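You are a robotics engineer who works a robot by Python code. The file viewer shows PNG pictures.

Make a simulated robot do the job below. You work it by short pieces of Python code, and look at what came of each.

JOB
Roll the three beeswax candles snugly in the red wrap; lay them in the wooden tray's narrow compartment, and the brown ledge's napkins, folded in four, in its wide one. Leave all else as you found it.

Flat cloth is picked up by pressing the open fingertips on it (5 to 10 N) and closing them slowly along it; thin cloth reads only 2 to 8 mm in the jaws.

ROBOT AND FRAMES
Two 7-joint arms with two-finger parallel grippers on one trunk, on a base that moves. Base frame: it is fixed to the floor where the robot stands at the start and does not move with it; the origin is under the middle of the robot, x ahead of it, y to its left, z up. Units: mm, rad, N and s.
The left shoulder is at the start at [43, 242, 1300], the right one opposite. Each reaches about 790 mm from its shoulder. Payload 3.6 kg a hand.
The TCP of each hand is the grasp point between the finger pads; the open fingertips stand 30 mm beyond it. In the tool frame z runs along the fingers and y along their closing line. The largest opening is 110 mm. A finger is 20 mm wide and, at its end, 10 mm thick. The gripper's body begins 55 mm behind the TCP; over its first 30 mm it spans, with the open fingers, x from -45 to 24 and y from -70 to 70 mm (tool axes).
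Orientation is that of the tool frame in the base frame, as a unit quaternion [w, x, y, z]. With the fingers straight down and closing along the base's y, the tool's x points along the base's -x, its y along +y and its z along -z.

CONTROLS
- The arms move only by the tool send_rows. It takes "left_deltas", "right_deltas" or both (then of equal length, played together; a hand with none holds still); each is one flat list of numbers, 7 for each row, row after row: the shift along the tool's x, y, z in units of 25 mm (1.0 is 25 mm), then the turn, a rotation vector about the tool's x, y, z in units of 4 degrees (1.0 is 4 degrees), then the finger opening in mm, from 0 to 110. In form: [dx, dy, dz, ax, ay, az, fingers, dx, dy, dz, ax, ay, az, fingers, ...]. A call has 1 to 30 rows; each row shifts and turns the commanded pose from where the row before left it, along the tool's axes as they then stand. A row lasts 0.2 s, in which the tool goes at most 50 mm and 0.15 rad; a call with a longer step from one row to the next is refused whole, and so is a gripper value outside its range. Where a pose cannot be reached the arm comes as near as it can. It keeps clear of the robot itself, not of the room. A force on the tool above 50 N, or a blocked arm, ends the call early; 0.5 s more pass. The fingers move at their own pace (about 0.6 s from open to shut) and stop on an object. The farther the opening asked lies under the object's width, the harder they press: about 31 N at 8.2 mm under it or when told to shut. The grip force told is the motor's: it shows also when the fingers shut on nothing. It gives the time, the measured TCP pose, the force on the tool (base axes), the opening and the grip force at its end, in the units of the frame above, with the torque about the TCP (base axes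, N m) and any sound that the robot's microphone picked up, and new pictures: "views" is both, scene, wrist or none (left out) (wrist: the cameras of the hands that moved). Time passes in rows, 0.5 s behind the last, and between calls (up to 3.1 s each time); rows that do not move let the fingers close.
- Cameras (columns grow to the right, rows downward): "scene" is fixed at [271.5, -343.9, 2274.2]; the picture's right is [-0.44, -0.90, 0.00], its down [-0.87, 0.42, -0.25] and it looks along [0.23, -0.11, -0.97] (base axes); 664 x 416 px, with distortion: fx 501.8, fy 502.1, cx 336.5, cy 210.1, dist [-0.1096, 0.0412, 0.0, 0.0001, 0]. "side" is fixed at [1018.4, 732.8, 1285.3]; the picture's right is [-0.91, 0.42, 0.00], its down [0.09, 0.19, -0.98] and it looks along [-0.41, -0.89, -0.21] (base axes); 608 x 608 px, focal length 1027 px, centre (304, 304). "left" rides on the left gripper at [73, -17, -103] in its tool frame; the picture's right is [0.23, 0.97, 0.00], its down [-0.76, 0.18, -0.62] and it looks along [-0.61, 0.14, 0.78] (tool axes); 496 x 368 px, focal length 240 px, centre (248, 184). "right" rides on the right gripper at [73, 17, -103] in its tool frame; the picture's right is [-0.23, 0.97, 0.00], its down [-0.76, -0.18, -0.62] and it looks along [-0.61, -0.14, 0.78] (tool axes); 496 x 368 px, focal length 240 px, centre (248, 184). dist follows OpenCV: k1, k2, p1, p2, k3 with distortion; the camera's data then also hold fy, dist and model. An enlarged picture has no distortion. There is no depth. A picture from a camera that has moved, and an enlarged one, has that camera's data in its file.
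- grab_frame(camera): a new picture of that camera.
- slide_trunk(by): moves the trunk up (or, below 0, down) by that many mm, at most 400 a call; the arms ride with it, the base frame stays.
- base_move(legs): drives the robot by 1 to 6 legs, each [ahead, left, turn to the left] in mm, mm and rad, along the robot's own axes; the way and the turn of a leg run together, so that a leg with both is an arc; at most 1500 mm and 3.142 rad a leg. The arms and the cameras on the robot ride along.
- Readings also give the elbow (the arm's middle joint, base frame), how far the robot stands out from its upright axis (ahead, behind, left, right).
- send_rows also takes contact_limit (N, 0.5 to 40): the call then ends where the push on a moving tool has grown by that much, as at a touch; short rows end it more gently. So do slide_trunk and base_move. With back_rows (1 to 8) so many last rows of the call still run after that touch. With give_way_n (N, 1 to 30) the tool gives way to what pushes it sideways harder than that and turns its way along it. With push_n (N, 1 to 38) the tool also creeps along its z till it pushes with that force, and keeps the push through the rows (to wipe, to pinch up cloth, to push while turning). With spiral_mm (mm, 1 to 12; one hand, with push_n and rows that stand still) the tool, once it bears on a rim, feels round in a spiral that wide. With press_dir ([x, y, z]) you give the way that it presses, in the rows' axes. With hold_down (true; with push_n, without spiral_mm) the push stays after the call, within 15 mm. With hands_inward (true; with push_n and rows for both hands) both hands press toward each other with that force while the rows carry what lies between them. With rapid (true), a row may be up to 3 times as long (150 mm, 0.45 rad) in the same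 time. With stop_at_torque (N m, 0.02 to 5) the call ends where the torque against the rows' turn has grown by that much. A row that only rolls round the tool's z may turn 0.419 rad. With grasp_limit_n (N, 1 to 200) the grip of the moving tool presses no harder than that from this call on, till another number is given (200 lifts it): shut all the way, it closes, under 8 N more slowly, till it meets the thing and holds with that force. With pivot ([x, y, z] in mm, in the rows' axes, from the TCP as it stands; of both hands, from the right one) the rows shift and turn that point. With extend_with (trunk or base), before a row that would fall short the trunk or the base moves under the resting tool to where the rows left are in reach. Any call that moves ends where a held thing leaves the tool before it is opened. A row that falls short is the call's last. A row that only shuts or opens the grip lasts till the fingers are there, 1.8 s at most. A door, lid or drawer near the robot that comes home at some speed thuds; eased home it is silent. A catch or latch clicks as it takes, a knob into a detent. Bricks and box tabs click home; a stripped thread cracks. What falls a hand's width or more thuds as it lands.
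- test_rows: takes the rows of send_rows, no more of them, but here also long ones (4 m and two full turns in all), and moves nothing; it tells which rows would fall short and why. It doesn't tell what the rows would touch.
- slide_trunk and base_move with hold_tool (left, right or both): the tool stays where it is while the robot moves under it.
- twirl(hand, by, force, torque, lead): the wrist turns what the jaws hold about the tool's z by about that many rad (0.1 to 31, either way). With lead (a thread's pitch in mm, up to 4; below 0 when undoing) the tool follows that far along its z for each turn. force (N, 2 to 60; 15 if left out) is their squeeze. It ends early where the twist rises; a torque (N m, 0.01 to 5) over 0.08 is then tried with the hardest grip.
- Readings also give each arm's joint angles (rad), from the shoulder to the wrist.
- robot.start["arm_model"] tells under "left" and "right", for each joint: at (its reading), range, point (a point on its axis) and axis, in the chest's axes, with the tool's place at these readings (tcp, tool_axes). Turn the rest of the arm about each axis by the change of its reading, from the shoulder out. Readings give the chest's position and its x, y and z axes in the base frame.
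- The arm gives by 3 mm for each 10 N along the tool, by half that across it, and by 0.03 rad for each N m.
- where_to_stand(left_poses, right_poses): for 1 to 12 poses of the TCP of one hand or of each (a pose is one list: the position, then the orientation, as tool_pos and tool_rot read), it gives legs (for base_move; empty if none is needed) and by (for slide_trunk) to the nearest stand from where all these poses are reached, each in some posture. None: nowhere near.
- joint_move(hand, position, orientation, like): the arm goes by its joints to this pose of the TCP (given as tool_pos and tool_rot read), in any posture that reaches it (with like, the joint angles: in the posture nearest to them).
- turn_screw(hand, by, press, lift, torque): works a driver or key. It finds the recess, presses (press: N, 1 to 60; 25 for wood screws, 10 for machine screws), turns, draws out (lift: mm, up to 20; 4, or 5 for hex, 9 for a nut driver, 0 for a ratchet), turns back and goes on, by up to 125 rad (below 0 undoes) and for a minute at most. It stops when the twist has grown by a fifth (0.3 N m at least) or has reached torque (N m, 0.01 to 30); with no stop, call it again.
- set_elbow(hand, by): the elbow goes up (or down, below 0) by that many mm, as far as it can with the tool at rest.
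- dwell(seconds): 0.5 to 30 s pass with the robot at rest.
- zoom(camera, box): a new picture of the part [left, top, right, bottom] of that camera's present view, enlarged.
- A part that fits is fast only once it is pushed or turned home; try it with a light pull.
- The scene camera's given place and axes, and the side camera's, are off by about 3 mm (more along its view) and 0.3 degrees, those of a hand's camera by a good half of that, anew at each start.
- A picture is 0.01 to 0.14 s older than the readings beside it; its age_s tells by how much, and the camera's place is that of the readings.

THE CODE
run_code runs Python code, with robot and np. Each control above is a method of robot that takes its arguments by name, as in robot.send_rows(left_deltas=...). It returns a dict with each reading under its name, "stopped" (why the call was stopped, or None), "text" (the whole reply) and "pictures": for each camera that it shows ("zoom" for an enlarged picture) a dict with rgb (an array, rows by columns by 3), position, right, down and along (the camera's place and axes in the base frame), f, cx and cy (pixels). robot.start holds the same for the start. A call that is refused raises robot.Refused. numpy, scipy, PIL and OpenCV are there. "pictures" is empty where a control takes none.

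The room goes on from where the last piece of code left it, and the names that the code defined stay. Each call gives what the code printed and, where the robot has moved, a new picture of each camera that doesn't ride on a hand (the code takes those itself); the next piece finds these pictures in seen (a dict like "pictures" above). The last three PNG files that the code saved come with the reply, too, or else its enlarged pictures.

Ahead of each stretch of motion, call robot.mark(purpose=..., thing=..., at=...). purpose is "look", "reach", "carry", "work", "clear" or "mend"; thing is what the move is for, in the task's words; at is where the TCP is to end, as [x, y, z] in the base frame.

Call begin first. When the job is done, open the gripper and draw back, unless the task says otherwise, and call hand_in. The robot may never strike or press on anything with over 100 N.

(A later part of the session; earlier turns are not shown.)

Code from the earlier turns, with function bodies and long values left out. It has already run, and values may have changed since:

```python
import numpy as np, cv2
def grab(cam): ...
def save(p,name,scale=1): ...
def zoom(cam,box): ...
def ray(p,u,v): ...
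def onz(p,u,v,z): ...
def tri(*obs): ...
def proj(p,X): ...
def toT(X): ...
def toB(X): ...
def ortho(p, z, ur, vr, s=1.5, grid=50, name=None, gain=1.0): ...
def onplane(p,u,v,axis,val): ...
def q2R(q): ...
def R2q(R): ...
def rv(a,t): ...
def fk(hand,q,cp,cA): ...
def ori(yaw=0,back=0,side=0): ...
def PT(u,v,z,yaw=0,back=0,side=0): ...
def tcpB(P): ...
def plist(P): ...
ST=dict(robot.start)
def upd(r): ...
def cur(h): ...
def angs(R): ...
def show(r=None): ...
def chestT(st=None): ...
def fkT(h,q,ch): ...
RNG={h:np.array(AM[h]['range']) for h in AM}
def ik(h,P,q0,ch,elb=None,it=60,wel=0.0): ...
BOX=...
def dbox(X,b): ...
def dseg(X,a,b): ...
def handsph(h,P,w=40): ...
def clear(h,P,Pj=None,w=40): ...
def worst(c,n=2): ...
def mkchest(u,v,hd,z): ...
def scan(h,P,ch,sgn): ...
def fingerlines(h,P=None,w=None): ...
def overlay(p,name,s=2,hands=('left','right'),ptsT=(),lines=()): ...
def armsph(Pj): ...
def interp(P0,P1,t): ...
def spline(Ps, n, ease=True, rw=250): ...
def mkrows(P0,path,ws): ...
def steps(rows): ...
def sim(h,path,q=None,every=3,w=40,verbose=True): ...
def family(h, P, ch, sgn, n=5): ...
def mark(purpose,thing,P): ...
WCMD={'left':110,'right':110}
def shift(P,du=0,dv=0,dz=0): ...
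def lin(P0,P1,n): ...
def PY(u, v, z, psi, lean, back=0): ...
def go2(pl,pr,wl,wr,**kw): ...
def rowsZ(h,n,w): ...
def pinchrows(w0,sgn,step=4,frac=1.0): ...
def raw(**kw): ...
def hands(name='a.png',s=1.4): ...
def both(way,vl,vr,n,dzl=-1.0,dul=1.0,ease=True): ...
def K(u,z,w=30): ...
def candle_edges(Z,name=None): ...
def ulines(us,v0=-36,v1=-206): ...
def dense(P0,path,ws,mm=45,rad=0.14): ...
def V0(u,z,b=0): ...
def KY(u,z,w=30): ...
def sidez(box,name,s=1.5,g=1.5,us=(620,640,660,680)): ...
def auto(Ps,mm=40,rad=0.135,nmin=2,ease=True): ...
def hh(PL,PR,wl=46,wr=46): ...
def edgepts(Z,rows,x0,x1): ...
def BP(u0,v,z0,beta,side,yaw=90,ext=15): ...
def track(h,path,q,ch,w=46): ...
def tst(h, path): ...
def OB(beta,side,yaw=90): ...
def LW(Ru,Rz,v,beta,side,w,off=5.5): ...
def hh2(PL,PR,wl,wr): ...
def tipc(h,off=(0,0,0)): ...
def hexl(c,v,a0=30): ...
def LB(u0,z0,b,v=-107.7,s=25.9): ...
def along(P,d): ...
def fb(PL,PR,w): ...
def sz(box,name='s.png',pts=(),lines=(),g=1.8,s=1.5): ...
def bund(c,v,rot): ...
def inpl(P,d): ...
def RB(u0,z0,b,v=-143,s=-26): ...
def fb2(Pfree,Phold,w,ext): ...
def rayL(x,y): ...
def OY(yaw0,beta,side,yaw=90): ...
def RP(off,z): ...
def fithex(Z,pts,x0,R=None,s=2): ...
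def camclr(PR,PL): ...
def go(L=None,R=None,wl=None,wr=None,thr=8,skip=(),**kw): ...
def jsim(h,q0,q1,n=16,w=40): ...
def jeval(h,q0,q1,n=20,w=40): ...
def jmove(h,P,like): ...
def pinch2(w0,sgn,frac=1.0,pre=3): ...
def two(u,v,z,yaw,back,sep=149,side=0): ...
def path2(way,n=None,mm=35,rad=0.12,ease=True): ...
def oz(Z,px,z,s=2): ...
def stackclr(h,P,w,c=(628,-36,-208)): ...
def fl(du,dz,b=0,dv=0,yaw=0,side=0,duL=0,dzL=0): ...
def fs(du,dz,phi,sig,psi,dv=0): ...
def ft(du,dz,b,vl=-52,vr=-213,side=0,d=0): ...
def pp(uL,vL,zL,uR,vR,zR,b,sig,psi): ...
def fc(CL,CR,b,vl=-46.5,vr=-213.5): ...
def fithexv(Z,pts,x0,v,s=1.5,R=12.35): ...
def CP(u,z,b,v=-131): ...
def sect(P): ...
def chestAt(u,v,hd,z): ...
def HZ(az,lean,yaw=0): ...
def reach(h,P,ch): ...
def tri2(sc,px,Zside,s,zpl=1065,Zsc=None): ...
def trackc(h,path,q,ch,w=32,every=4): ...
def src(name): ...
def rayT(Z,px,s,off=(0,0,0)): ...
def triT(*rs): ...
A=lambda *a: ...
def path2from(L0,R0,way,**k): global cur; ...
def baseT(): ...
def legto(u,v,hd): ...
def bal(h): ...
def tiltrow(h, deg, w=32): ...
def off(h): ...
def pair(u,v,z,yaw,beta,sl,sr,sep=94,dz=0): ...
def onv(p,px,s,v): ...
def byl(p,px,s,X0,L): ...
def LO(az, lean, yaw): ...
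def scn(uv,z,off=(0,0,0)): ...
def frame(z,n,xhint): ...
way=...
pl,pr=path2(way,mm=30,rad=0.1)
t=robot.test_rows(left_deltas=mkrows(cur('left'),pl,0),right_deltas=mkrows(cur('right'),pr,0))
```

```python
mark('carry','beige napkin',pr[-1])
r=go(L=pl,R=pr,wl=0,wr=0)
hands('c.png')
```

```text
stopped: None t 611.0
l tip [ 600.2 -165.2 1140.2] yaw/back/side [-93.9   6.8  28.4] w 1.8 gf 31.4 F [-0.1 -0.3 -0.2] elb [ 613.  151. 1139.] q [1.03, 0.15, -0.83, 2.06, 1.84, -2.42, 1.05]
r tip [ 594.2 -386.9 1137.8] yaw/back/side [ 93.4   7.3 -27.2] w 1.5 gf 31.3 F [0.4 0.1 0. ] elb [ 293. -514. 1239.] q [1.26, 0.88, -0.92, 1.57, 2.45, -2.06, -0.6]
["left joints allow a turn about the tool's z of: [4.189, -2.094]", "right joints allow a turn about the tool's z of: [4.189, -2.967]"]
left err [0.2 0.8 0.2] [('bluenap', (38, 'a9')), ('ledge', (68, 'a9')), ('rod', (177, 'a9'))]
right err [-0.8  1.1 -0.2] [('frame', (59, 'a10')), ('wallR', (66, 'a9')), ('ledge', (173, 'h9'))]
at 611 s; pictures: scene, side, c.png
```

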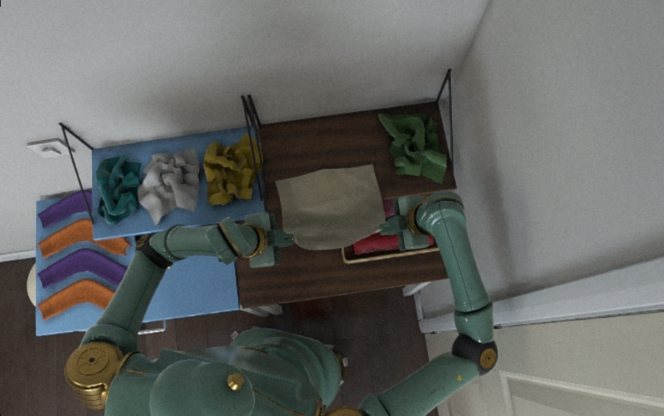

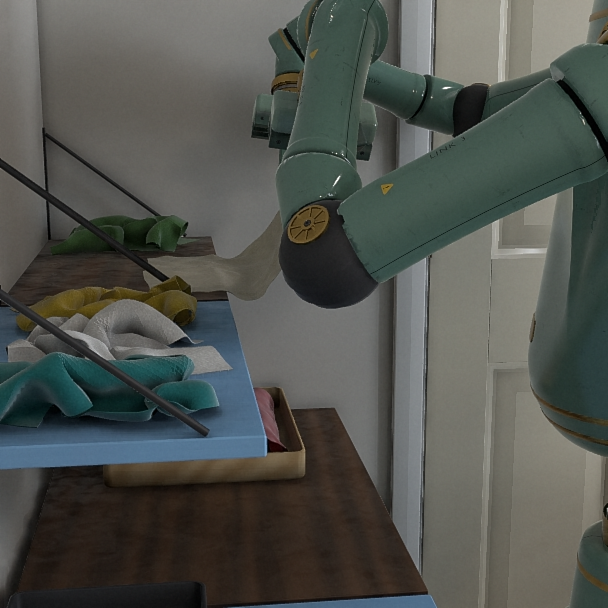

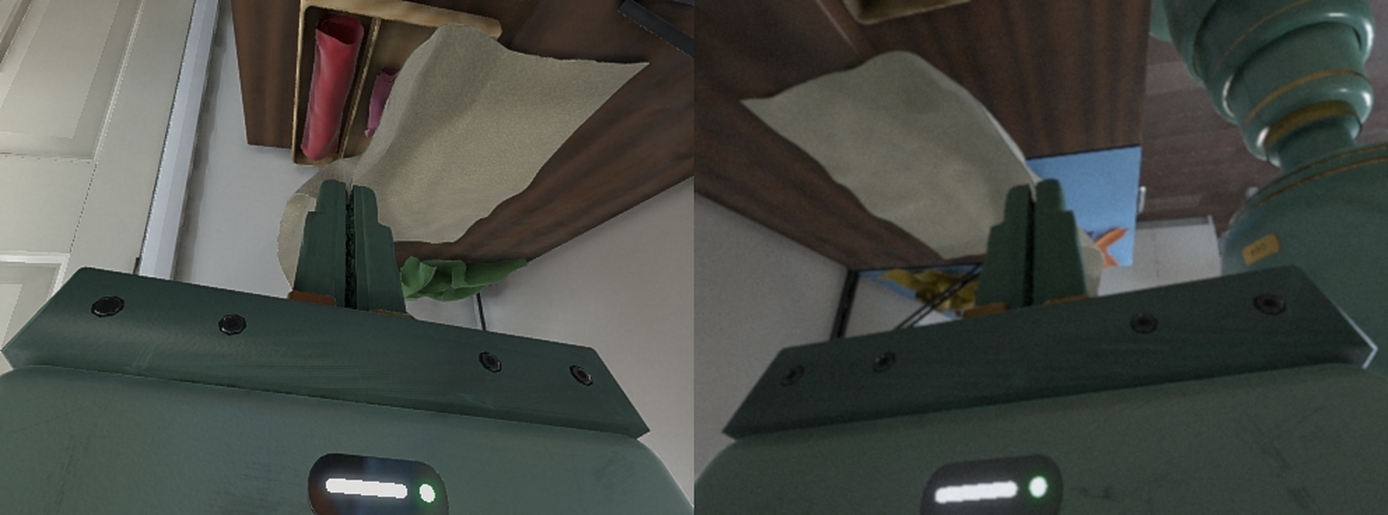

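```python
Z=zoom('scene',[255,140,415,270])
ortho(Z,1050,(560,860),(-440,-120),s=3,grid=50,name='a.png',gain=1.8)
# plan: finish drawing off, then base turn with hold
way=[((A(565,-158,1118),OB(6,28,-90)),(A(562,-386,1116),OB(6,-28,90))),
((A(540,-150,1095),OB(4,28,-90)),(A(538,-381,1093),OB(4,-28,90)))]
pl,pr=path2(way,mm=25,rad=0.1);print(len(pl))
ql=sim('left',pl,w=2,every=2);qr=sim('right',pr,w=2,every=2)
t=robot.test_rows(left_deltas=mkrows(cur('left'),pl,0),right_deltas=mkrows(cur('right'),pr,0));print(t['text'][:600])
u0,v0,h0=baseT()
for h,P,q in(('left',pl[-1],ql),('right',pr[-1],qr)):
    for f in np.linspace(0.2,1,5):
        ch=chestAt(u0+(225-u0)*f,v0+(23-v0)*f,h0*(1-f),1302)
        q,e,Pj=ik(h,P,q,ch);print(h,round(f,1),'e%.0f'%e,Pj[3].round(),np.round(q,2).tolist(),worst(clear(h,P,Pj,2)),round(np.linalg.norm(Pj[5]-Pj[1])))
```

```text
4
0 [ 587. -163. 1133.] e0 elb [ 610.  153. 1134.] [1.01, 0.16, -0.85, 2.1, 1.83, -2.42, 1.09] [('bluenap', (40, 'a9')), ('ledge', (66, 'a9'))]
2 [ 550. -154. 1106.] e0 elb [ 597.  161. 1112.] [0.93, 0.17, -0.91, 2.19, 1.79, -2.41, 1.16] [('bluenap', (50, 'a9')), ('ledge', (61, 'a9'))]
3 [ 540. -150. 1095.] e0 elb [ 590.  165. 1102.] [0.89, 0.18, -0.92, 2.22, 1.77, -2.4, 1.17] [('bluenap', (57, 'a9')), ('ledge', (62, 'a9'))]
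left min [('bluenap', (40, 'a9', 0)), ('ledge', (61, 'a9', 2)), ('rod', (168, 'a9', 3)), ('wallB', (279, 'a9', 0))]
0 [ 582. -387. 1131.] e0 elb [ 283. -517. 1235.] [1.24, 0.91, -0.91, 1.61, 2.46, -2.05, -0.6] [('frame', (58, 'a10')), ('wallR', (63, 'a9'))]
2 [ 548. -384. 1104.] e0 elb [ 254. -524. 1226.] [1.14, 0.99, -0.9, 1.72, 2.45, -2.0, -0.62] [('wallR', (56, 'a9')), ('frame', (57, 'a11'))]
3 [ 538. -381. 1093.] e0 elb [ 245. -525. 1223.] [1.1, 1.01, -0.9, 1.75, 2.44, -1.98, -0.62] [('wallR', (55, 'a9')), ('frame', (58, 'a11'))]
right min [('wallR', (55, 'a9', 3)), ('frame', (57, 'a11', 1)), ('ledge', (153, 'h9', 3)), ('rod', (238, 'h3', 0))]
every row is in reach
left 0.2 e0 [ 571.  169. 1100.] [0.89, 0.08, -0.94, 2.14, 1.73, -2.39, 1.09] [('bluenap', (76, 'a9')), ('ledge', (79, 'a9'))] 340
left 0.4 e0 [ 551.  171. 1100.] [0.88, 0.0, -0.95, 2.07, 1.71, -2.39, 1.01] [('bluenap', (96, 'a9')), ('ledge', (97, 'a9'))] 357
left 0.6 e0 [ 531.  173. 1100.] [0.87, -0.07, -0.97, 2.0, 1.68, -2.37, 0.93] [('ledge', (116, 'a9')), ('bluenap', (116, 'a9'))] 374
left 0.8 e0 [ 512.  173. 1101.] [0.87, -0.15, -0.98, 1.93, 1.66, -2.36, 0.86] [('bluenap', (117, 'h25')), ('ledge', (134, 'a9'))] 390
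left 1.0 e0 [ 493.  173. 1103.] [0.86, -0.22, -0.99, 1.86, 1.63, -2.34, 0.78] [('bluenap', (117, 'h25')), ('ledge', (153, 'a9'))] 405
right 0.2 e0 [ 243. -528. 1234.] [1.03, 1.16, -0.85, 1.81, 2.45, -1.92, -0.67] [('wallR', (52, 'a9')), ('frame', (57, 'a11'))] 416
right 0.4 e0 [ 242. -533. 1251.] [0.94, 1.3, -0.8, 1.87, 2.46, -1.82, -0.72] [('wallR', (47, 'a9')), ('frame', (53, 'a11'))] 403
right 0.6 e0 [ 240. -537. 1278.] [0.84, 1.47, -0.77, 1.93, 2.47, -1.69, -0.82] [('wallR', (43, 'a9')), ('frame', (51, 'a11'))] 390
right 0.8 e0 [ 241. -535. 1317.] [0.76, 1.65, -0.79, 1.98, 2.51, -1.53, -0.96] [('wallR', (45, 'a9')), ('frame', (52, 'a11'))] 379
right 1.0 e0 [ 247. -526. 1358.] [0.73, 1.83, -0.88, 2.02, 2.56, -1.37, -1.11] [('wallR', (54, 'a9')), ('frame', (58, 'a11'))] 370
at 611 s; pictures: scene, side, a.png
```

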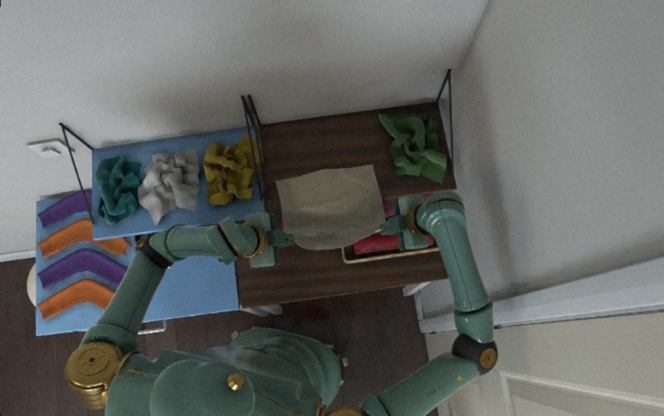

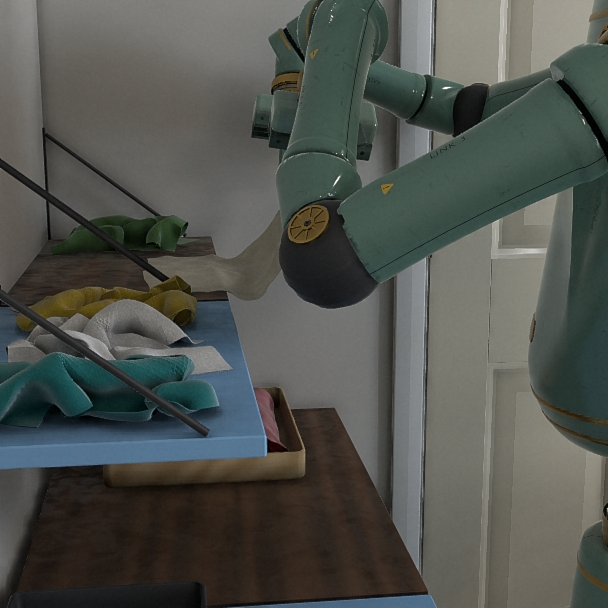

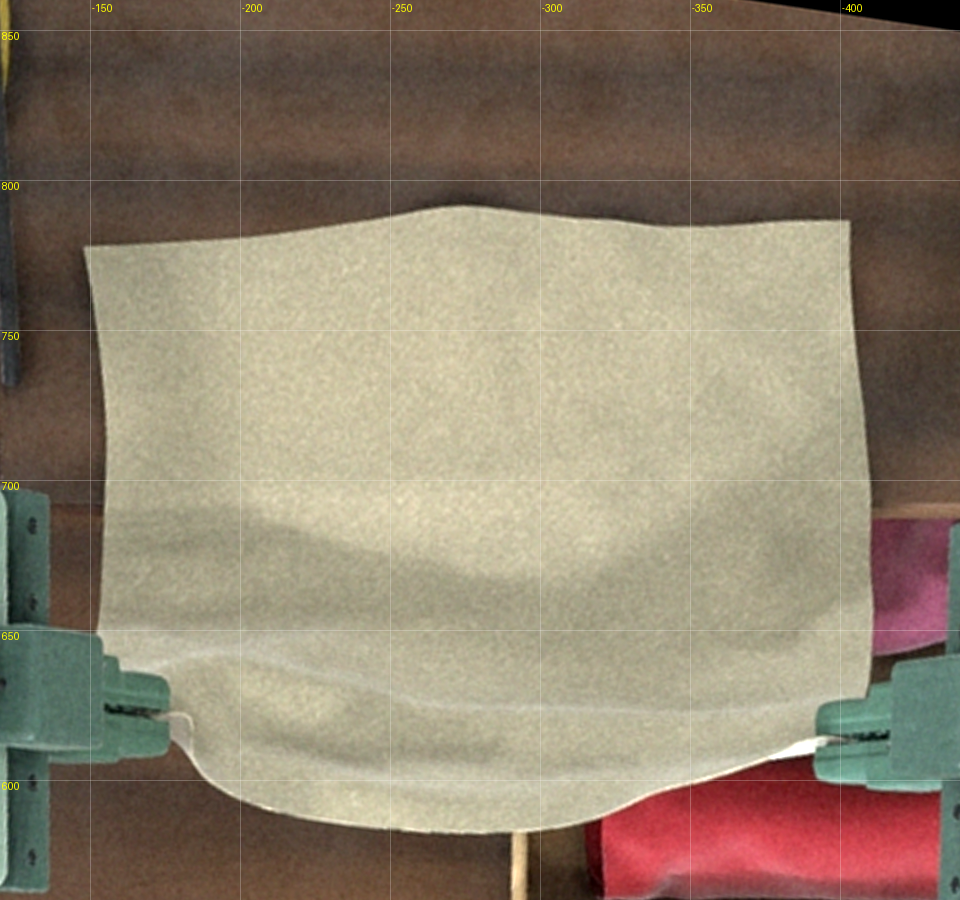

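```python
u0,v0,h0=baseT()
def back2now(P,uf=225,vf=23,hf=0):
    Rz=rv([0,0,1],np.radians(h0-hf));p=Rz@(P[0]-A(uf,vf,0))+A(u0,v0,0);return (p,Rz@P[1])
HL=(A(518,-12,1050),OB(4,28,-90));HR=(A(518,-252,1050),OB(4,-28,90))
EL,ER=back2now(HL),back2now(HR);print(EL[0],ER[0])
way=[((A(560,-156,1122),OY(-4,6,28,-90)),(A(545,-386,1120),OY(-4,6,-28,90))),
((A(520,-140,1090),OY(-12,5,28,-90)),(A(475,-373,1090),OY(-12,5,-28,90))),(EL,ER)]
pl,pr=path2(way,mm=25,rad=0.1);print(len(pl),[round(np.linalg.norm(a[0]-b[0])) for a,b in zip(pl,pr)])
ql=sim('left',pl,w=2,every=3);qr=sim('right',pr,w=2,every=3)
t=robot.test_rows(left_deltas=mkrows(cur('left'),pl,0),right_deltas=mkrows(cur('right'),pr,0));print(t['text'][:600])
ch=chestAt(225,23,0,1302)
lay=[((A(525,-12,1020),OB(6,28,-88)),(A(525,-252,1020),OB(6,-28,88))),
((A(570,-12,990),OB(14,28,-82)),(A(570,-252,990),OB(14,-28,82))),
((A(625,-12,930),OB(24,28,-72)),(A(625,-252,930),OB(24,-28,72))),
((A(675,-12,872),OB(30,28,-64)),(A(675,-252,872),OB(30,-28,64))),
((A(603,-12,842),OB(26,30,-76)),(A(603,-252,842),OB(26,-30,76))),
((A(545,-12,776),OB(22,30,-83)),(A(545,-252,776),OB(22,-30,83)))]
a,b=path2from(HL,HR,lay,mm=25,rad=0.1)
trackc('left',a,ql,ch,w=2);trackc('right',b,qr,ch,w=2)
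```

```text
[ 490.  -120.4 1050. ] [ 403.5 -344.3 1050. ]
12 [224, 226, 229, 232, 234, 236, 237, 239, 239, 240, 240, 240]
0 [ 591. -163. 1137.] e0 elb [ 611.  152. 1136.] [1.02, 0.16, -0.84, 2.08, 1.85, -2.42, 1.06] [('bluenap', (39, 'a9')), ('ledge', (66, 'a9'))]
3 [ 553. -154. 1118.] e0 elb [ 602.  159. 1119.] [0.95, 0.17, -0.88, 2.18, 1.85, -2.41, 1.07] [('bluenap', (46, 'a9')), ('ledge', (62, 'a9'))]
6 [ 519. -140. 1089.] e0 elb [ 580.  173. 1089.] [0.83, 0.19, -0.89, 2.26, 1.83, -2.4, 0.97] [('ledge', (66, 'a9')), ('bluenap', (67, 'a9'))]
9 [ 497. -126. 1062.] e0 elb [ 554.  188. 1062.] [0.7, 0.2, -0.88, 2.31, 1.79, -2.4, 0.83] [('ledge', (85, 'a9')), ('bluenap', (93, 'a9'))]
11 [ 490. -120. 1050.] e0 elb [ 542.  195. 1051.] [0.64, 0.21, -0.88, 2.31, 1.77, -2.39, 0.75] [('ledge', (96, 'a9')), ('bluenap', (105, 'a9'))]
left min [('bluenap', (39, 'a9', 0)), ('ledge', (61, 'a9', 4)), ('rod', (167, 'a9', 5)), ('table', (243, 'a9', 11))]
0 [ 584. -387. 1134.] e0 elb [ 283. -518. 1237.] [1.24, 0.91, -0.91, 1.61, 2.45, -2.05, -0.59] [('frame', (58, 'a10')), ('wallR', (62, 'a9'))]
3 [ 535. -385. 1116.] e0 elb [ 230. -531. 1233.] [1.12, 1.07, -0.87, 1.81, 2.43, -1.93, -0.56] [('wallR', (49, 'a9')), ('frame', (58, 'a12'))]
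6 [ 474. -373. 1089.] e0 elb [ 156. -537. 1248.] [0.91, 1.31, -0.81, 2.09, 2.32, -1.65, -0.56] [('wallR', (43, 'a9')), ('frame', (78, 'a13'))]
9 [ 424. -354. 1062.] e0 elb [ 102. -532. 1286.] [0.73, 1.53, -0.82, 2.3, 2.17, -1.32, -0.6] [('wallR', (48, 'a9')), ('frame', (110, 'a14'))]
11 [ 403. -344. 1050.] e0 elb [  86. -528. 1304.] [0.68, 1.61, -0.87, 2.39, 2.07, -1.17, -0.6] [('wallR', (52, 'a9')), ('frame', (125, 'a15'))]
right min [('wallR', (43, 'a9', 6)), ('frame', (56, 'a11', 2)), ('ledge', (172, 'h9', 0)), ('rod', (241, 'h3', 0))]
every row is in reach
0 [ 519.  -12. 1040.] e0 elb [ 442.  300. 1043.] [0.6, 0.18, -0.88, 2.3, 1.7, -2.39, 0.71]
4 [ 547.  -12. 1003.] e0 elb [ 396.  288. 1016.] [0.42, 0.14, -0.8, 2.23, 1.39, -2.27, 0.43]
8 [603. -12. 956.] e0 elb [ 371.  288. 1006.] [0.33, 0.14, -0.75, 2.06, 0.99, -1.88, 0.11]
12 [664. -12. 890.] e0 elb [ 369.  289. 1005.] [0.33, 0.14, -0.74, 1.77, 0.73, -1.41, -0.09]
16 [629. -12. 852.] e0 elb [ 344.  306. 1000.] [0.24, 0.2, -0.81, 1.77, 0.65, -1.25, -0.2]
20 [572. -12. 815.] e0 elb [312. 323. 996.] [0.15, 0.26, -0.89, 1.8, 0.58, -1.15, -0.28]
24 [545. -12. 776.] e0 elb [301. 326. 995.] [0.11, 0.27, -0.94, 1.71, 0.52, -1.03, -0.35]
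left min [('ledge', (23, 'h24', 12)), ('bluenap', (40, 'h24', 12)), ('table', (68, 'h3', 24))]
0 [ 519. -252. 1040.] e0 elb [ 286. -531. 1308.] [0.66, 1.63, -0.89, 2.37, 2.05, -1.12, -0.65]
4 [ 547. -252. 1003.] e0 elb [ 299. -530. 1283.] [0.61, 1.55, -0.95, 2.3, 1.84, -0.98, -0.63]
8 [ 603. -252.  956.] e0 elb [ 321. -521. 1237.] [0.56, 1.39, -0.99, 2.13, 1.6, -0.81, -0.59]
12 [ 664. -252.  890.] e0 elb [ 347. -495. 1176.] [0.52, 1.16, -1.0, 1.83, 1.46, -0.65, -0.64]
16 [ 629. -252.  852.] e0 elb [ 332. -496. 1169.] [0.41, 1.17, -1.03, 1.82, 1.43, -0.51, -0.84]
20 [ 572. -252.  815.] e0 elb [ 314. -499. 1169.] [0.3, 1.19, -1.09, 1.83, 1.37, -0.39, -0.99]
24 [ 545. -252.  776.] e0 elb [ 310. -492. 1153.] [0.26, 1.14, -1.14, 1.75, 1.39, -0.32, -1.14]
right min [('ledge', (23, 'h8', 12)), ('frame', (46, 'a9', 5)), ('wallR', (49, 'a9', 0))]
at 611 s; pictures: scene, side
```

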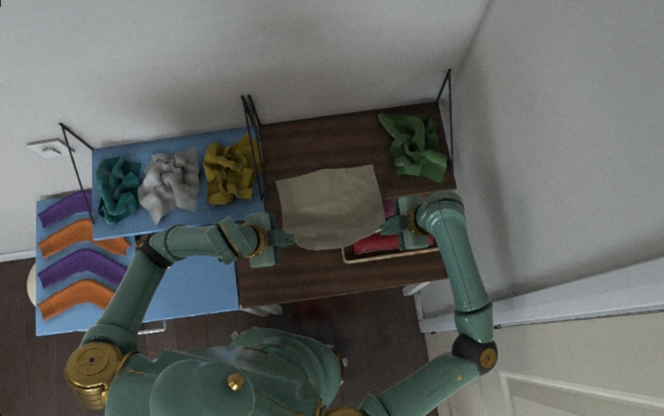

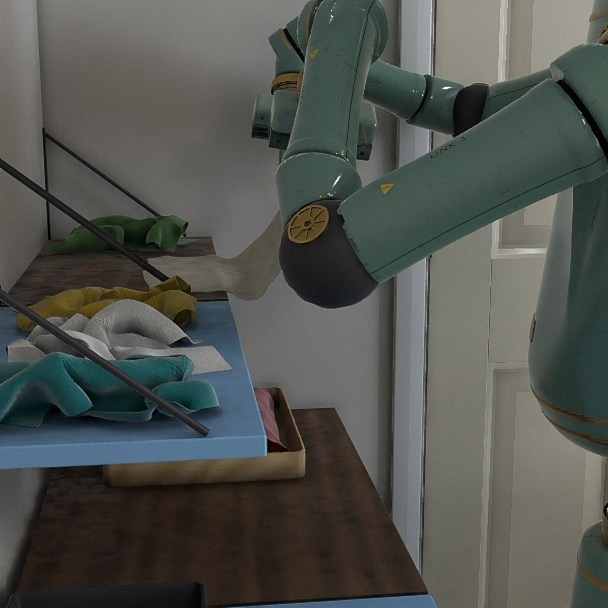

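```python
print(RNG['right'].round(2).tolist())
def lowq(h,dz,q=None,P=None,ch=None):
    q=np.array(ST[h+'_joint angles']) if q is None else q;P=P or cur(h);ch=ch or chestT()
    z0=fkT(h,q,ch)[2][3][2];sg=None
    for k in range(400):
        p,R,Pj,Ax=fkT(h,q,ch)
        if abs(Pj[3][2]-(z0+dz))<2:break
        J=np.vstack([np.cross(Ax,p-Pj).T/200,Ax.T]);nv=np.linalg.svd(J)[2][-1]
        g=(np.cross(Ax[:3],Pj[3]-Pj[:3]).T@nv[:3])[2]
        q=q+0.01*nv*np.sign(g)*np.sign(z0+dz-Pj[3][2]);q,e,Pj=ik(h,P,q,ch)
    return q
for dz in(-60,-100):
    q=lowq('right',dz);print('dz',dz,q.round(2),fkT('right',q,chestT())[2][3].round())
    qr=sim('right',pr,q=q,w=2,every=4);trackc('right',b,qr,ch,w=2,every=6)
```

```text
[[-1.15, 2.97], [-0.4, 2.57], [-2.57, 2.57], [0.03, 2.51], [-2.86, 2.86], [-2.86, 2.86], [-3.0, 3.0]]
dz -60 [ 1.   0.7 -0.5  1.6  2.5 -2.5 -0.2] [ 320. -482. 1180.]
0 [ 584. -387. 1134.] e0 elb [ 310. -485. 1176.] [1.0, 0.71, -0.46, 1.61, 2.53, -2.53, -0.24] [('frame', (84, 'a10')), ('wallR', (90, 'h3'))]
4 [ 515. -382. 1108.] e0 elb [ 235. -499. 1152.] [0.72, 0.87, -0.3, 1.91, 2.5, -2.39, -0.18] [('frame', (79, 'a12')), ('wallR', (81, 'a9'))]
8 [ 438. -361. 1071.] e0 elb [ 142. -486. 1125.] [0.22, 0.94, 0.05, 2.24, 2.36, -2.22, -0.14] [('wallR', (94, 'a9')), ('frame', (113, 'h0'))]
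11 [ 403. -344. 1050.] e0 elb [ 100. -462. 1107.] [-0.03, 0.89, 0.23, 2.39, 2.27, -2.19, -0.1] [('wallR', (118, 'a9')), ('frame', (132, 'h0'))]
right min [('frame', (77, 'a11', 3)), ('wallR', (81, 'a9', 4)), ('ledge', (172, 'h9', 0)), ('rod', (241, 'h3', 0))]
0 [ 519. -252. 1040.] e0 elb [ 269. -458. 1099.] [-0.07, 0.85, 0.26, 2.37, 2.24, -2.21, -0.14]
6 [ 577. -252.  984.] e0 elb [ 273. -381. 1033.] [-0.02, 0.52, 0.24, 2.22, 1.9, -2.23, -0.33]
12 [ 664. -252.  890.] e0 elb [ 308. -264.  994.] [0.1, 0.11, 0.35, 1.83, 1.35, -1.96, -0.86]
18 [ 595. -252.  836.] e0 elb [ 244. -255.  991.] [-0.1, 0.08, 0.4, 1.85, 1.37, -1.85, -1.2]
24 [ 545. -252.  776.] e0 elb [ 214. -242.  993.] [-0.2, 0.04, 0.43, 1.75, 1.31, -1.74, -1.49]
right min [('ledge', (23, 'h8', 12)), ('roll', (50, 'h9', 24)), ('tray', (53, 'h9', 24))]
dz -100 [ 1.   0.6 -0.3  1.6  2.7 -2.9  0. ] [ 334. -463. 1161.]
0 [ 584. -387. 1134.] e0 elb [ 324. -467. 1157.] [0.95, 0.61, -0.32, 1.61, 2.7, -2.86, 0.03] [('wallR', (90, 'h3')), ('frame', (98, 'a12'))]
4 [ 515. -382. 1108.] e0 elb [ 254. -476. 1123.] [0.67, 0.73, -0.15, 1.91, 2.69, -2.75, 0.1] [('frame', (93, 'a12')), ('wallR', (97, 'h3'))]
8 [ 438. -361. 1071.] e0 elb [ 170. -452. 1081.] [0.25, 0.73, 0.15, 2.24, 2.6, -2.67, 0.19] [('frame', (113, 'h0')), ('wallR', (125, 'h0'))]
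11 [ 403. -344. 1050.] e0 elb [ 130. -424. 1060.] [0.05, 0.67, 0.28, 2.39, 2.54, -2.67, 0.22] [('frame', (132, 'h0')), ('wallR', (144, 'h0'))]
right min [('wallR', (90, 'h3', 0)), ('frame', (92, 'a12', 2)), ('ledge', (172, 'h9', 0)), ('rod', (241, 'h3', 0))]
0 [ 519. -252. 1040.] e0 elb [ 284. -410. 1053.] [0.01, 0.63, 0.31, 2.37, 2.52, -2.7, 0.18]
6 [ 577. -252.  984.] e0 elb [ 298. -304. 1001.] [0.07, 0.24, 0.38, 2.22, 2.16, -2.82, -0.05]
12 [ 664. -252.  890.] e0 elb [ 379. -146. 1017.] [0.37, -0.3, 0.8, 1.83, 1.14, -2.36, -1.09]
18 [ 595. -252.  836.] e0 elb [ 320. -146. 1001.] [0.17, -0.3, 0.83, 1.85, 1.22, -2.28, -1.38]
24 [ 545. -252.  776.] e0 elb [ 283. -148.  996.] [0.05, -0.3, 0.85, 1.75, 1.15, -2.1, -1.67]
right min [('ledge', (23, 'h8', 12)), ('roll', (50, 'h9', 24)), ('tray', (53, 'h9', 24))]
at 611 s; pictures: none, as the robot has not moved
```

```python
for dz in(-22,-35):
    q=lowq('right',dz);print('dz',dz,q.round(2),fkT('right',q,chestT())[2][3].round())
    qr=sim('right',pr,q=q,w=2,every=4);trackc('right',b,qr,ch,w=2,every=6)
```

```text
dz -22 [ 1.2  0.8 -0.8  1.6  2.5 -2.2 -0.5] [ 301. -506. 1218.]
0 [ 584. -387. 1134.] e0 elb [ 290. -510. 1216.] [1.15, 0.85, -0.75, 1.61, 2.45, -2.18, -0.49] [('frame', (64, 'a10')), ('wallR', (70, 'a9'))]
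4 [ 515. -382. 1108.] e0 elb [ 212. -527. 1210.] [0.91, 1.08, -0.64, 1.91, 2.41, -1.99, -0.46] [('wallR', (53, 'a9')), ('frame', (65, 'a12'))]
8 [ 438. -361. 1071.] e0 elb [ 115. -532. 1254.] [0.48, 1.41, -0.47, 2.24, 2.22, -1.51, -0.54] [('wallR', (48, 'a9')), ('frame', (99, 'a14'))]
11 [ 403. -344. 1050.] e0 elb [  88. -528. 1314.] [0.3, 1.64, -0.51, 2.39, 2.08, -1.13, -0.62] [('wallR', (52, 'a9')), ('frame', (125, 'a15'))]
right min [('wallR', (48, 'a9', 7)), ('frame', (61, 'a11', 2)), ('ledge', (172, 'h9', 0)), ('rod', (241, 'h3', 0))]
0 [ 519. -252. 1040.] e0 elb [ 289. -531. 1319.] [0.29, 1.66, -0.54, 2.37, 2.05, -1.06, -0.67]
6 [ 577. -252.  984.] e0 elb [ 303. -525. 1245.] [0.25, 1.42, -0.59, 2.22, 1.72, -0.98, -0.59]
12 [ 664. -252.  890.] e0 elb [ 324. -481. 1139.] [0.26, 1.05, -0.64, 1.83, 1.47, -0.84, -0.67]
18 [ 595. -252.  836.] e0 elb [ 289. -488. 1142.] [0.05, 1.09, -0.66, 1.85, 1.43, -0.63, -0.99]
24 [ 545. -252.  776.] e0 elb [ 272. -478. 1125.] [-0.04, 1.04, -0.71, 1.75, 1.43, -0.53, -1.23]
right min [('ledge', (23, 'h8', 12)), ('frame', (48, 'a9', 3)), ('wallR', (49, 'a9', 0))]
dz -35 [ 1.1  0.8 -0.7  1.6  2.5 -2.3 -0.4] [ 307. -499. 1205.]
0 [ 584. -387. 1134.] e0 elb [ 296. -503. 1203.] [1.09, 0.81, -0.65, 1.61, 2.47, -2.28, -0.42] [('frame', (69, 'a10')), ('wallR', (77, 'a9'))]
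4 [ 515. -382. 1108.] e0 elb [ 218. -520. 1191.] [0.83, 1.02, -0.52, 1.91, 2.42, -2.1, -0.39] [('wallR', (60, 'a9')), ('frame', (68, 'a12'))]
8 [ 438. -361. 1071.] e0 elb [ 117. -524. 1217.] [0.28, 1.29, -0.2, 2.24, 2.23, -1.69, -0.44] [('wallR', (56, 'a9')), ('frame', (102, 'a14'))]
11 [ 403. -344. 1050.] e0 elb [  76. -518. 1239.] [-0.29, 1.37, 0.22, 2.39, 2.09, -1.46, -0.46] [('wallR', (62, 'a9')), ('frame', (128, 'a15'))]
right min [('wallR', (56, 'a9', 6)), ('frame', (65, 'a11', 2)), ('ledge', (172, 'h9', 0)), ('rod', (241, 'h3', 0))]
0 [ 519. -252. 1040.] e0 elb [ 267. -523. 1226.] [-0.33, 1.32, 0.25, 2.37, 2.06, -1.49, -0.48]
6 [ 577. -252.  984.] e0 elb [ 276. -501. 1165.] [-0.09, 1.14, -0.08, 2.22, 1.75, -1.37, -0.52]
12 [ 664. -252.  890.] e0 elb [ 294. -431. 1073.] [0.05, 0.77, -0.21, 1.83, 1.45, -1.21, -0.72]
18 [ 595. -252.  836.] e0 elb [ 239. -431. 1073.] [-0.19, 0.77, -0.16, 1.85, 1.44, -1.06, -1.07]
24 [ 545. -252.  776.] e0 elb [ 213. -418. 1065.] [-0.28, 0.71, -0.19, 1.75, 1.42, -0.97, -1.32]
right min [('ledge', (23, 'h8', 12)), ('roll', (50, 'h9', 24)), ('tray', (53, 'h9', 24))]
at 611 s; pictures: none, as the robot has not moved
```

```python
mark('carry','beige napkin',pr[-1])
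r=robot.set_elbow(hand='right',by=-42);show(r)
pl,pr=path2(way,mm=25,rad=0.1)
r=go(L=pl,R=pr,wl=0,wr=0,thr=30)
hands('c.png')
```

```text
stopped: None t 612.4
l tip [ 600.3 -165.1 1140.3] yaw/back/side [-93.9   6.8  28.4] w 1.8 gf 31.6 F [-0.2 -0.3 -0.1] elb [ 612.  151. 1139.] q [1.02, 0.15, -0.82, 2.06, 1.84, -2.42, 1.05]
r tip [ 594.7 -387.  1137.8] yaw/back/side [ 93.5   7.2 -27.1] w 1.5 gf 30.8 F [0.3 0.5 0.2] elb [ 311. -494. 1197.] q [1.09, 0.74, -0.6, 1.57, 2.48, -2.38, -0.38]
stopped: None t 615.4
l tip [ 489.3 -121.3 1049.9] yaw/back/side [-110.6   -6.6   27.7] w 1.8 gf 31.3 F [-1.2 -2.5  0.1] elb [ 544.  197. 1053.] q [0.65, 0.22, -0.88, 2.31, 1.76, -2.37, 0.74]
r tip [ 403.  -344.  1049.4] yaw/back/side [ 73.   13.1 -25. ] w 1.5 gf 30.9 F [1.3 2.1 0. ] elb [  80. -495. 1168.] q [-0.13, 1.12, 0.19, 2.39, 2.14, -1.82, -0.3]
["left joints allow a turn about the tool's z of: [3.84, -2.269]", "right joints allow a turn about the tool's z of: [3.491, -3.316]"]
left err [-0.7 -0.9 -0.1] [('ledge', (94, 'a9')), ('bluenap', (103, 'a9')), ('rod', (175, 'a9'))]
right err [-0.5  0.2 -0.6] [('wallR', (85, 'a9')), ('frame', (133, 'h0')), ('ledge', (261, 'h7'))]
at 616 s; pictures: scene, side, c.png
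```

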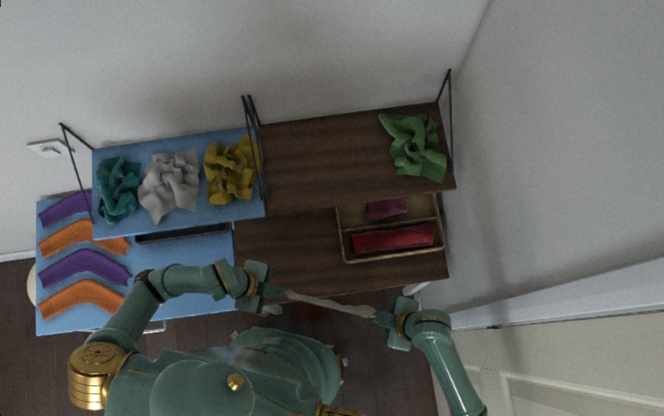

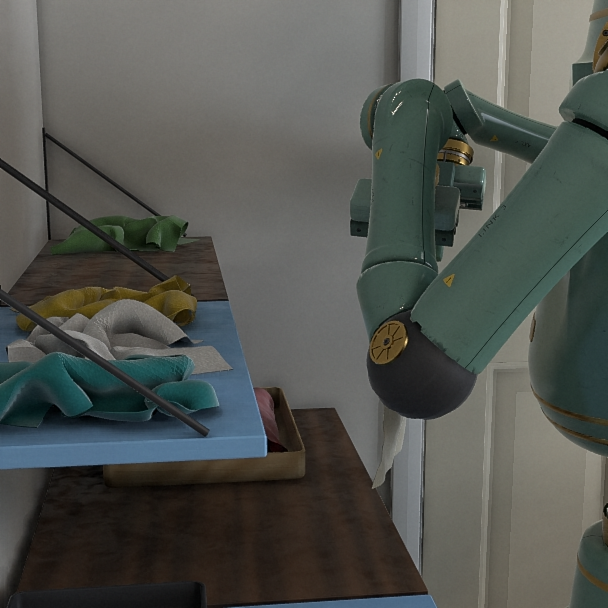

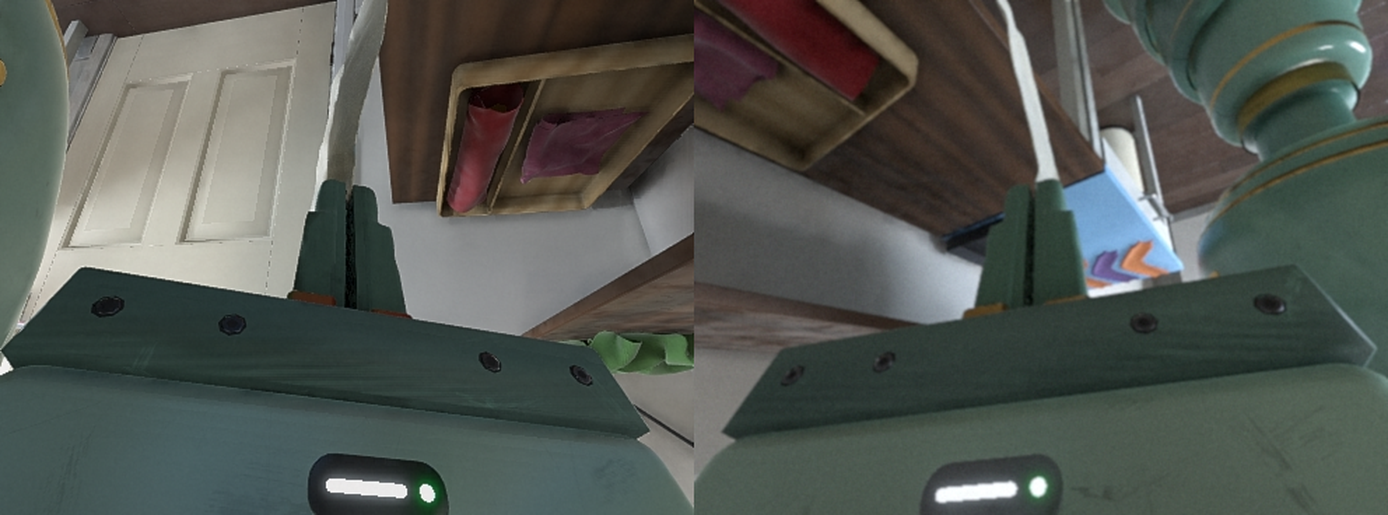

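```python
mark('carry','beige napkin',HR)
r=robot.base_move(legs=[legto(225,23,0)]);show(r);print(baseT())
Zs=sz([250,200,608,560],'b.png',g=1.6,s=1.4)
hands('c.png')
```

```text
stopped: None t 617.2
l tip [ 516.   -13.  1050.2] yaw/back/side [-92.1   3.2  28.2] w 1.8 gf 30.8 F [-0.3 -2.2  0.2] elb [ 452.  303. 1053.] q [0.65, 0.22, -0.88, 2.31, 1.76, -2.37, 0.74]
r tip [ 515.5 -251.8 1049.9] yaw/back/side [ 91.8   3.7 -28. ] w 1.5 gf 31.2 F [0.  2.2 0. ] elb [ 268. -509. 1168.] q [-0.13, 1.12, 0.19, 2.39, 2.14, -1.82, -0.3]
(np.float64(219.81978869170973), np.float64(16.436255642088643), np.float64(-0.04710009002935267))
at 618 s; pictures: scene, side, b.png, c.png
```

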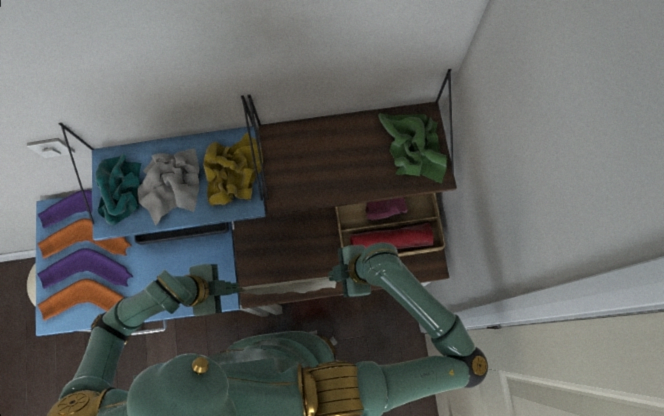

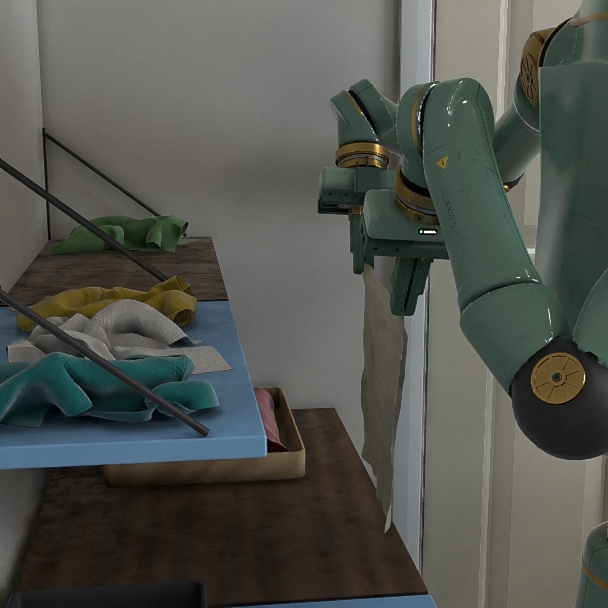

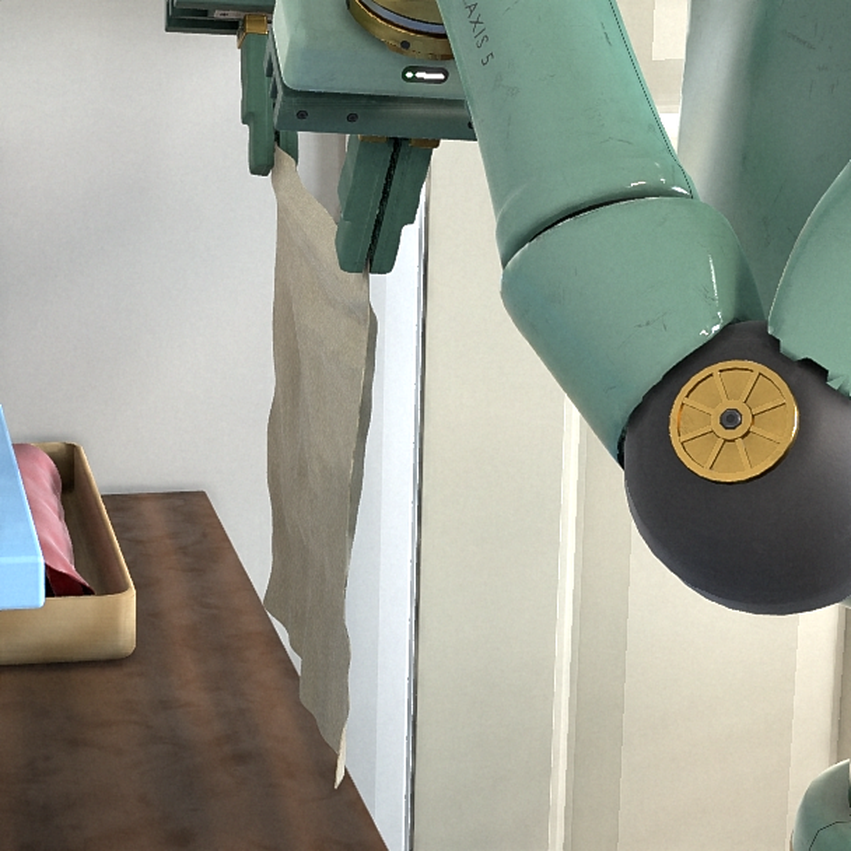

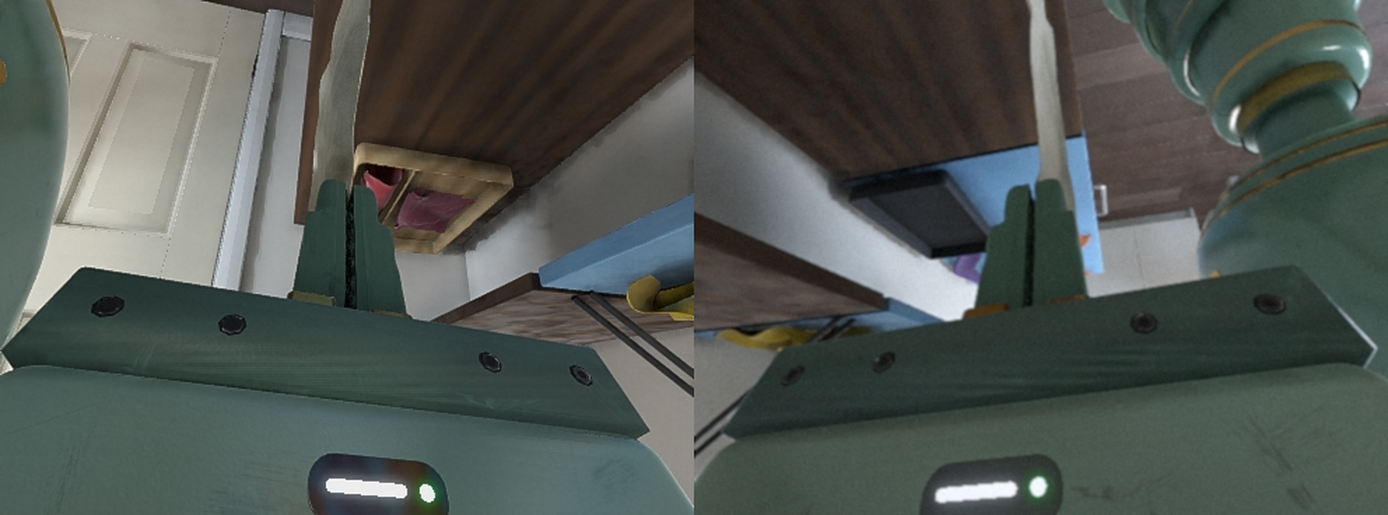

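```python
def onv(Z,px,s,v):
    o,d=rayT(Z,px,s);return (o+d*(v-o[1])/d[1]).round(1)
print(onv(Zs,(338,790),1.4,-12),onv(Zs,(264,605),1.4,-266),onv(Zs,(368,273),1.4,-22),onv(Zs,(274,176),1.4,-254))
print(src('baseT'))
Z=zoom('scene',[215,225,375,335]);ortho(Z,800,(440,640),(-320,50),s=3,grid=50,name='a.png',gain=1.8)
```

```text
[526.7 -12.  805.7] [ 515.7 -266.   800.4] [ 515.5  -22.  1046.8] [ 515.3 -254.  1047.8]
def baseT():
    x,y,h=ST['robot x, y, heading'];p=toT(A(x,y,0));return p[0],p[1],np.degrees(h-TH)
at 619 s; pictures: a.png
```

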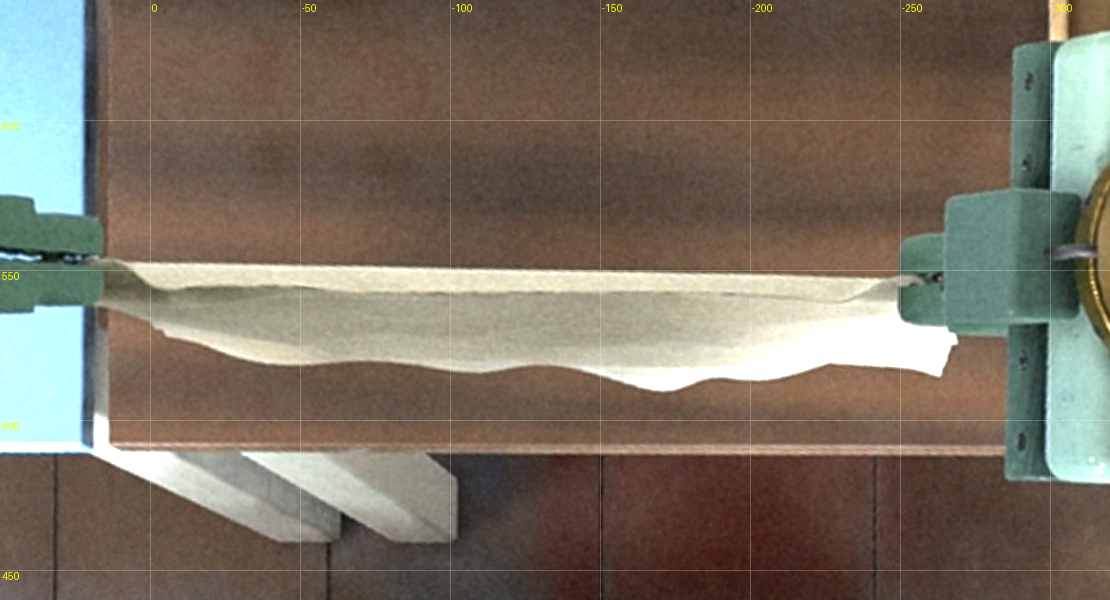

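```python
def PP(u,z,b,yw,s=28,vl=-15,vr=-250,dul=0,dur=0,dzl=0): return ((A(u+dul,vl,z+dzl),OB(b,s,-yw)),(A(u+dur,vr,z),OB(b,-s,yw)))
way=[PP(518,1018,4,90),PP(528,1002,6,89),PP(556,994,11,85),PP(590,972,17,79),PP(630,928,25,70),PP(672,872,30,64)]
pl,pr=path2(way,mm=15,rad=0.07);print(len(pl))
ql=sim('left',pl,w=2,every=6);qr=sim('right',pr,w=2,every=6)
t=robot.test_rows(left_deltas=mkrows(cur('left'),pl,0),right_deltas=mkrows(cur('right'),pr,0));print(t['text'][:600])
if 'every row' in t['text']:
    mark('work','beige napkin',pr[-1])
    r=go(L=pl,R=pr,wl=0,wr=0,thr=15)
    Z=zoom('scene',[225,205,365,315]);ortho(Z,757,(480,720),(-310,40),s=3,grid=50,name='a.png',gain=1.8)
    Zs=sz([130,330,480,608],'b.png',g=1.8,s=1.5)
    hands('c.png')
```

```text
21
0 [ 516.  -14. 1043.] e0 elb [ 445.  301. 1047.] [0.62, 0.21, -0.88, 2.3, 1.73, -2.37, 0.71] [('bluenap', (124, 'h25')), ('ledge', (136, 'h25'))]
6 [549. -15. 996.] e0 elb [ 393.  286. 1016.] [0.42, 0.16, -0.79, 2.21, 1.38, -2.24, 0.38] [('ledge', (96, 'h25')), ('bluenap', (100, 'h25'))]
12 [619. -15. 942.] e0 elb [ 366.  285. 1005.] [0.32, 0.15, -0.74, 2.01, 0.91, -1.76, 0.05] [('ledge', (41, 'h23')), ('bluenap', (50, 'h23'))]
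18 [664. -15. 884.] e0 elb [ 363.  285. 1004.] [0.31, 0.15, -0.74, 1.77, 0.7, -1.36, -0.1] [('ledge', (29, 'h24')), ('bluenap', (47, 'h24'))]
20 [672. -15. 872.] e0 elb [ 364.  283. 1004.] [0.31, 0.14, -0.74, 1.71, 0.67, -1.29, -0.12] [('ledge', (36, 'h24')), ('bluenap', (54, 'h24'))]
left min [('ledge', (28, 'h24', 17)), ('bluenap', (43, 'h24', 16)), ('bin', (149, 'h25', 20)), ('table', (153, 'h3', 20))]
0 [ 516. -251. 1043.] e0 elb [ 267. -506. 1162.] [-0.13, 1.11, 0.17, 2.38, 2.12, -1.82, -0.31] [('wallR', (74, 'a9')), ('frame', (83, 'a9'))]
6 [ 549. -250.  996.] e0 elb [ 265. -476. 1113.] [-0.09, 0.93, 0.07, 2.28, 1.89, -1.8, -0.4] [('ledge', (96, 'h9')), ('wallR', (104, 'a9'))]
12 [ 619. -250.  942.] e0 elb [ 270. -414. 1051.] [-0.03, 0.65, 0.04, 2.07, 1.57, -1.67, -0.55] [('ledge', (41, 'h7')), ('wallR', (166, 'a9'))]
18 [ 664. -250.  884.] e0 elb [ 282. -367. 1022.] [0.02, 0.47, 0.03, 1.83, 1.38, -1.5, -0.77] [('ledge', (29, 'h8')), ('roll', (112, 'h3'))]
20 [ 672. -250.  872.] e0 elb [ 286. -358. 1018.] [0.04, 0.44, 0.03, 1.77, 1.35, -1.46, -0.81] [('ledge', (36, 'h8')), ('roll', (98, 'h3'))]
right min [('ledge', (28, 'h8', 17)), ('wallR', (74, 'a9', 0)), ('frame', (83, 'a9', 0)), ('roll', (98, 'h3', 20))]
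every row is in reach
stopped: None t 623.4
l tip [672.  -14.5 871.9] yaw/back/side [-79.4  26.1  31.4] w 1.8 gf 30.7 F [-0.1 -0.7  0.2] elb [ 368.  287. 1005.] q [0.32, 0.16, -0.76, 1.71, 0.67, -1.29, -0.1]
r tip [ 671.6 -250.2  871.3] yaw/back/side [ 79.2  26.2 -31.6] w 1.5 gf 31.2 F [-0.1  0.7  0.1] elb [ 286. -359. 1018.] q [0.04, 0.44, 0.03, 1.78, 1.36, -1.45, -0.82]
["left joints allow a turn about the tool's z of: [4.887, -0.873]", "right joints allow a turn about the tool's z of: [4.014, -2.269]"]
left err [ 0.   0.5 -0.1] [('ledge', (35, 'h24')), ('bluenap', (54, 'h24')), ('bin', (149, 'h25'))]
right err [-0.4 -0.2 -0.7] [('ledge', (36, 'h8')), ('roll', (97, 'h3')), ('tray', (107, 'h3'))]
at 624 s; pictures: scene, side, a.png, b.png, c.png
```

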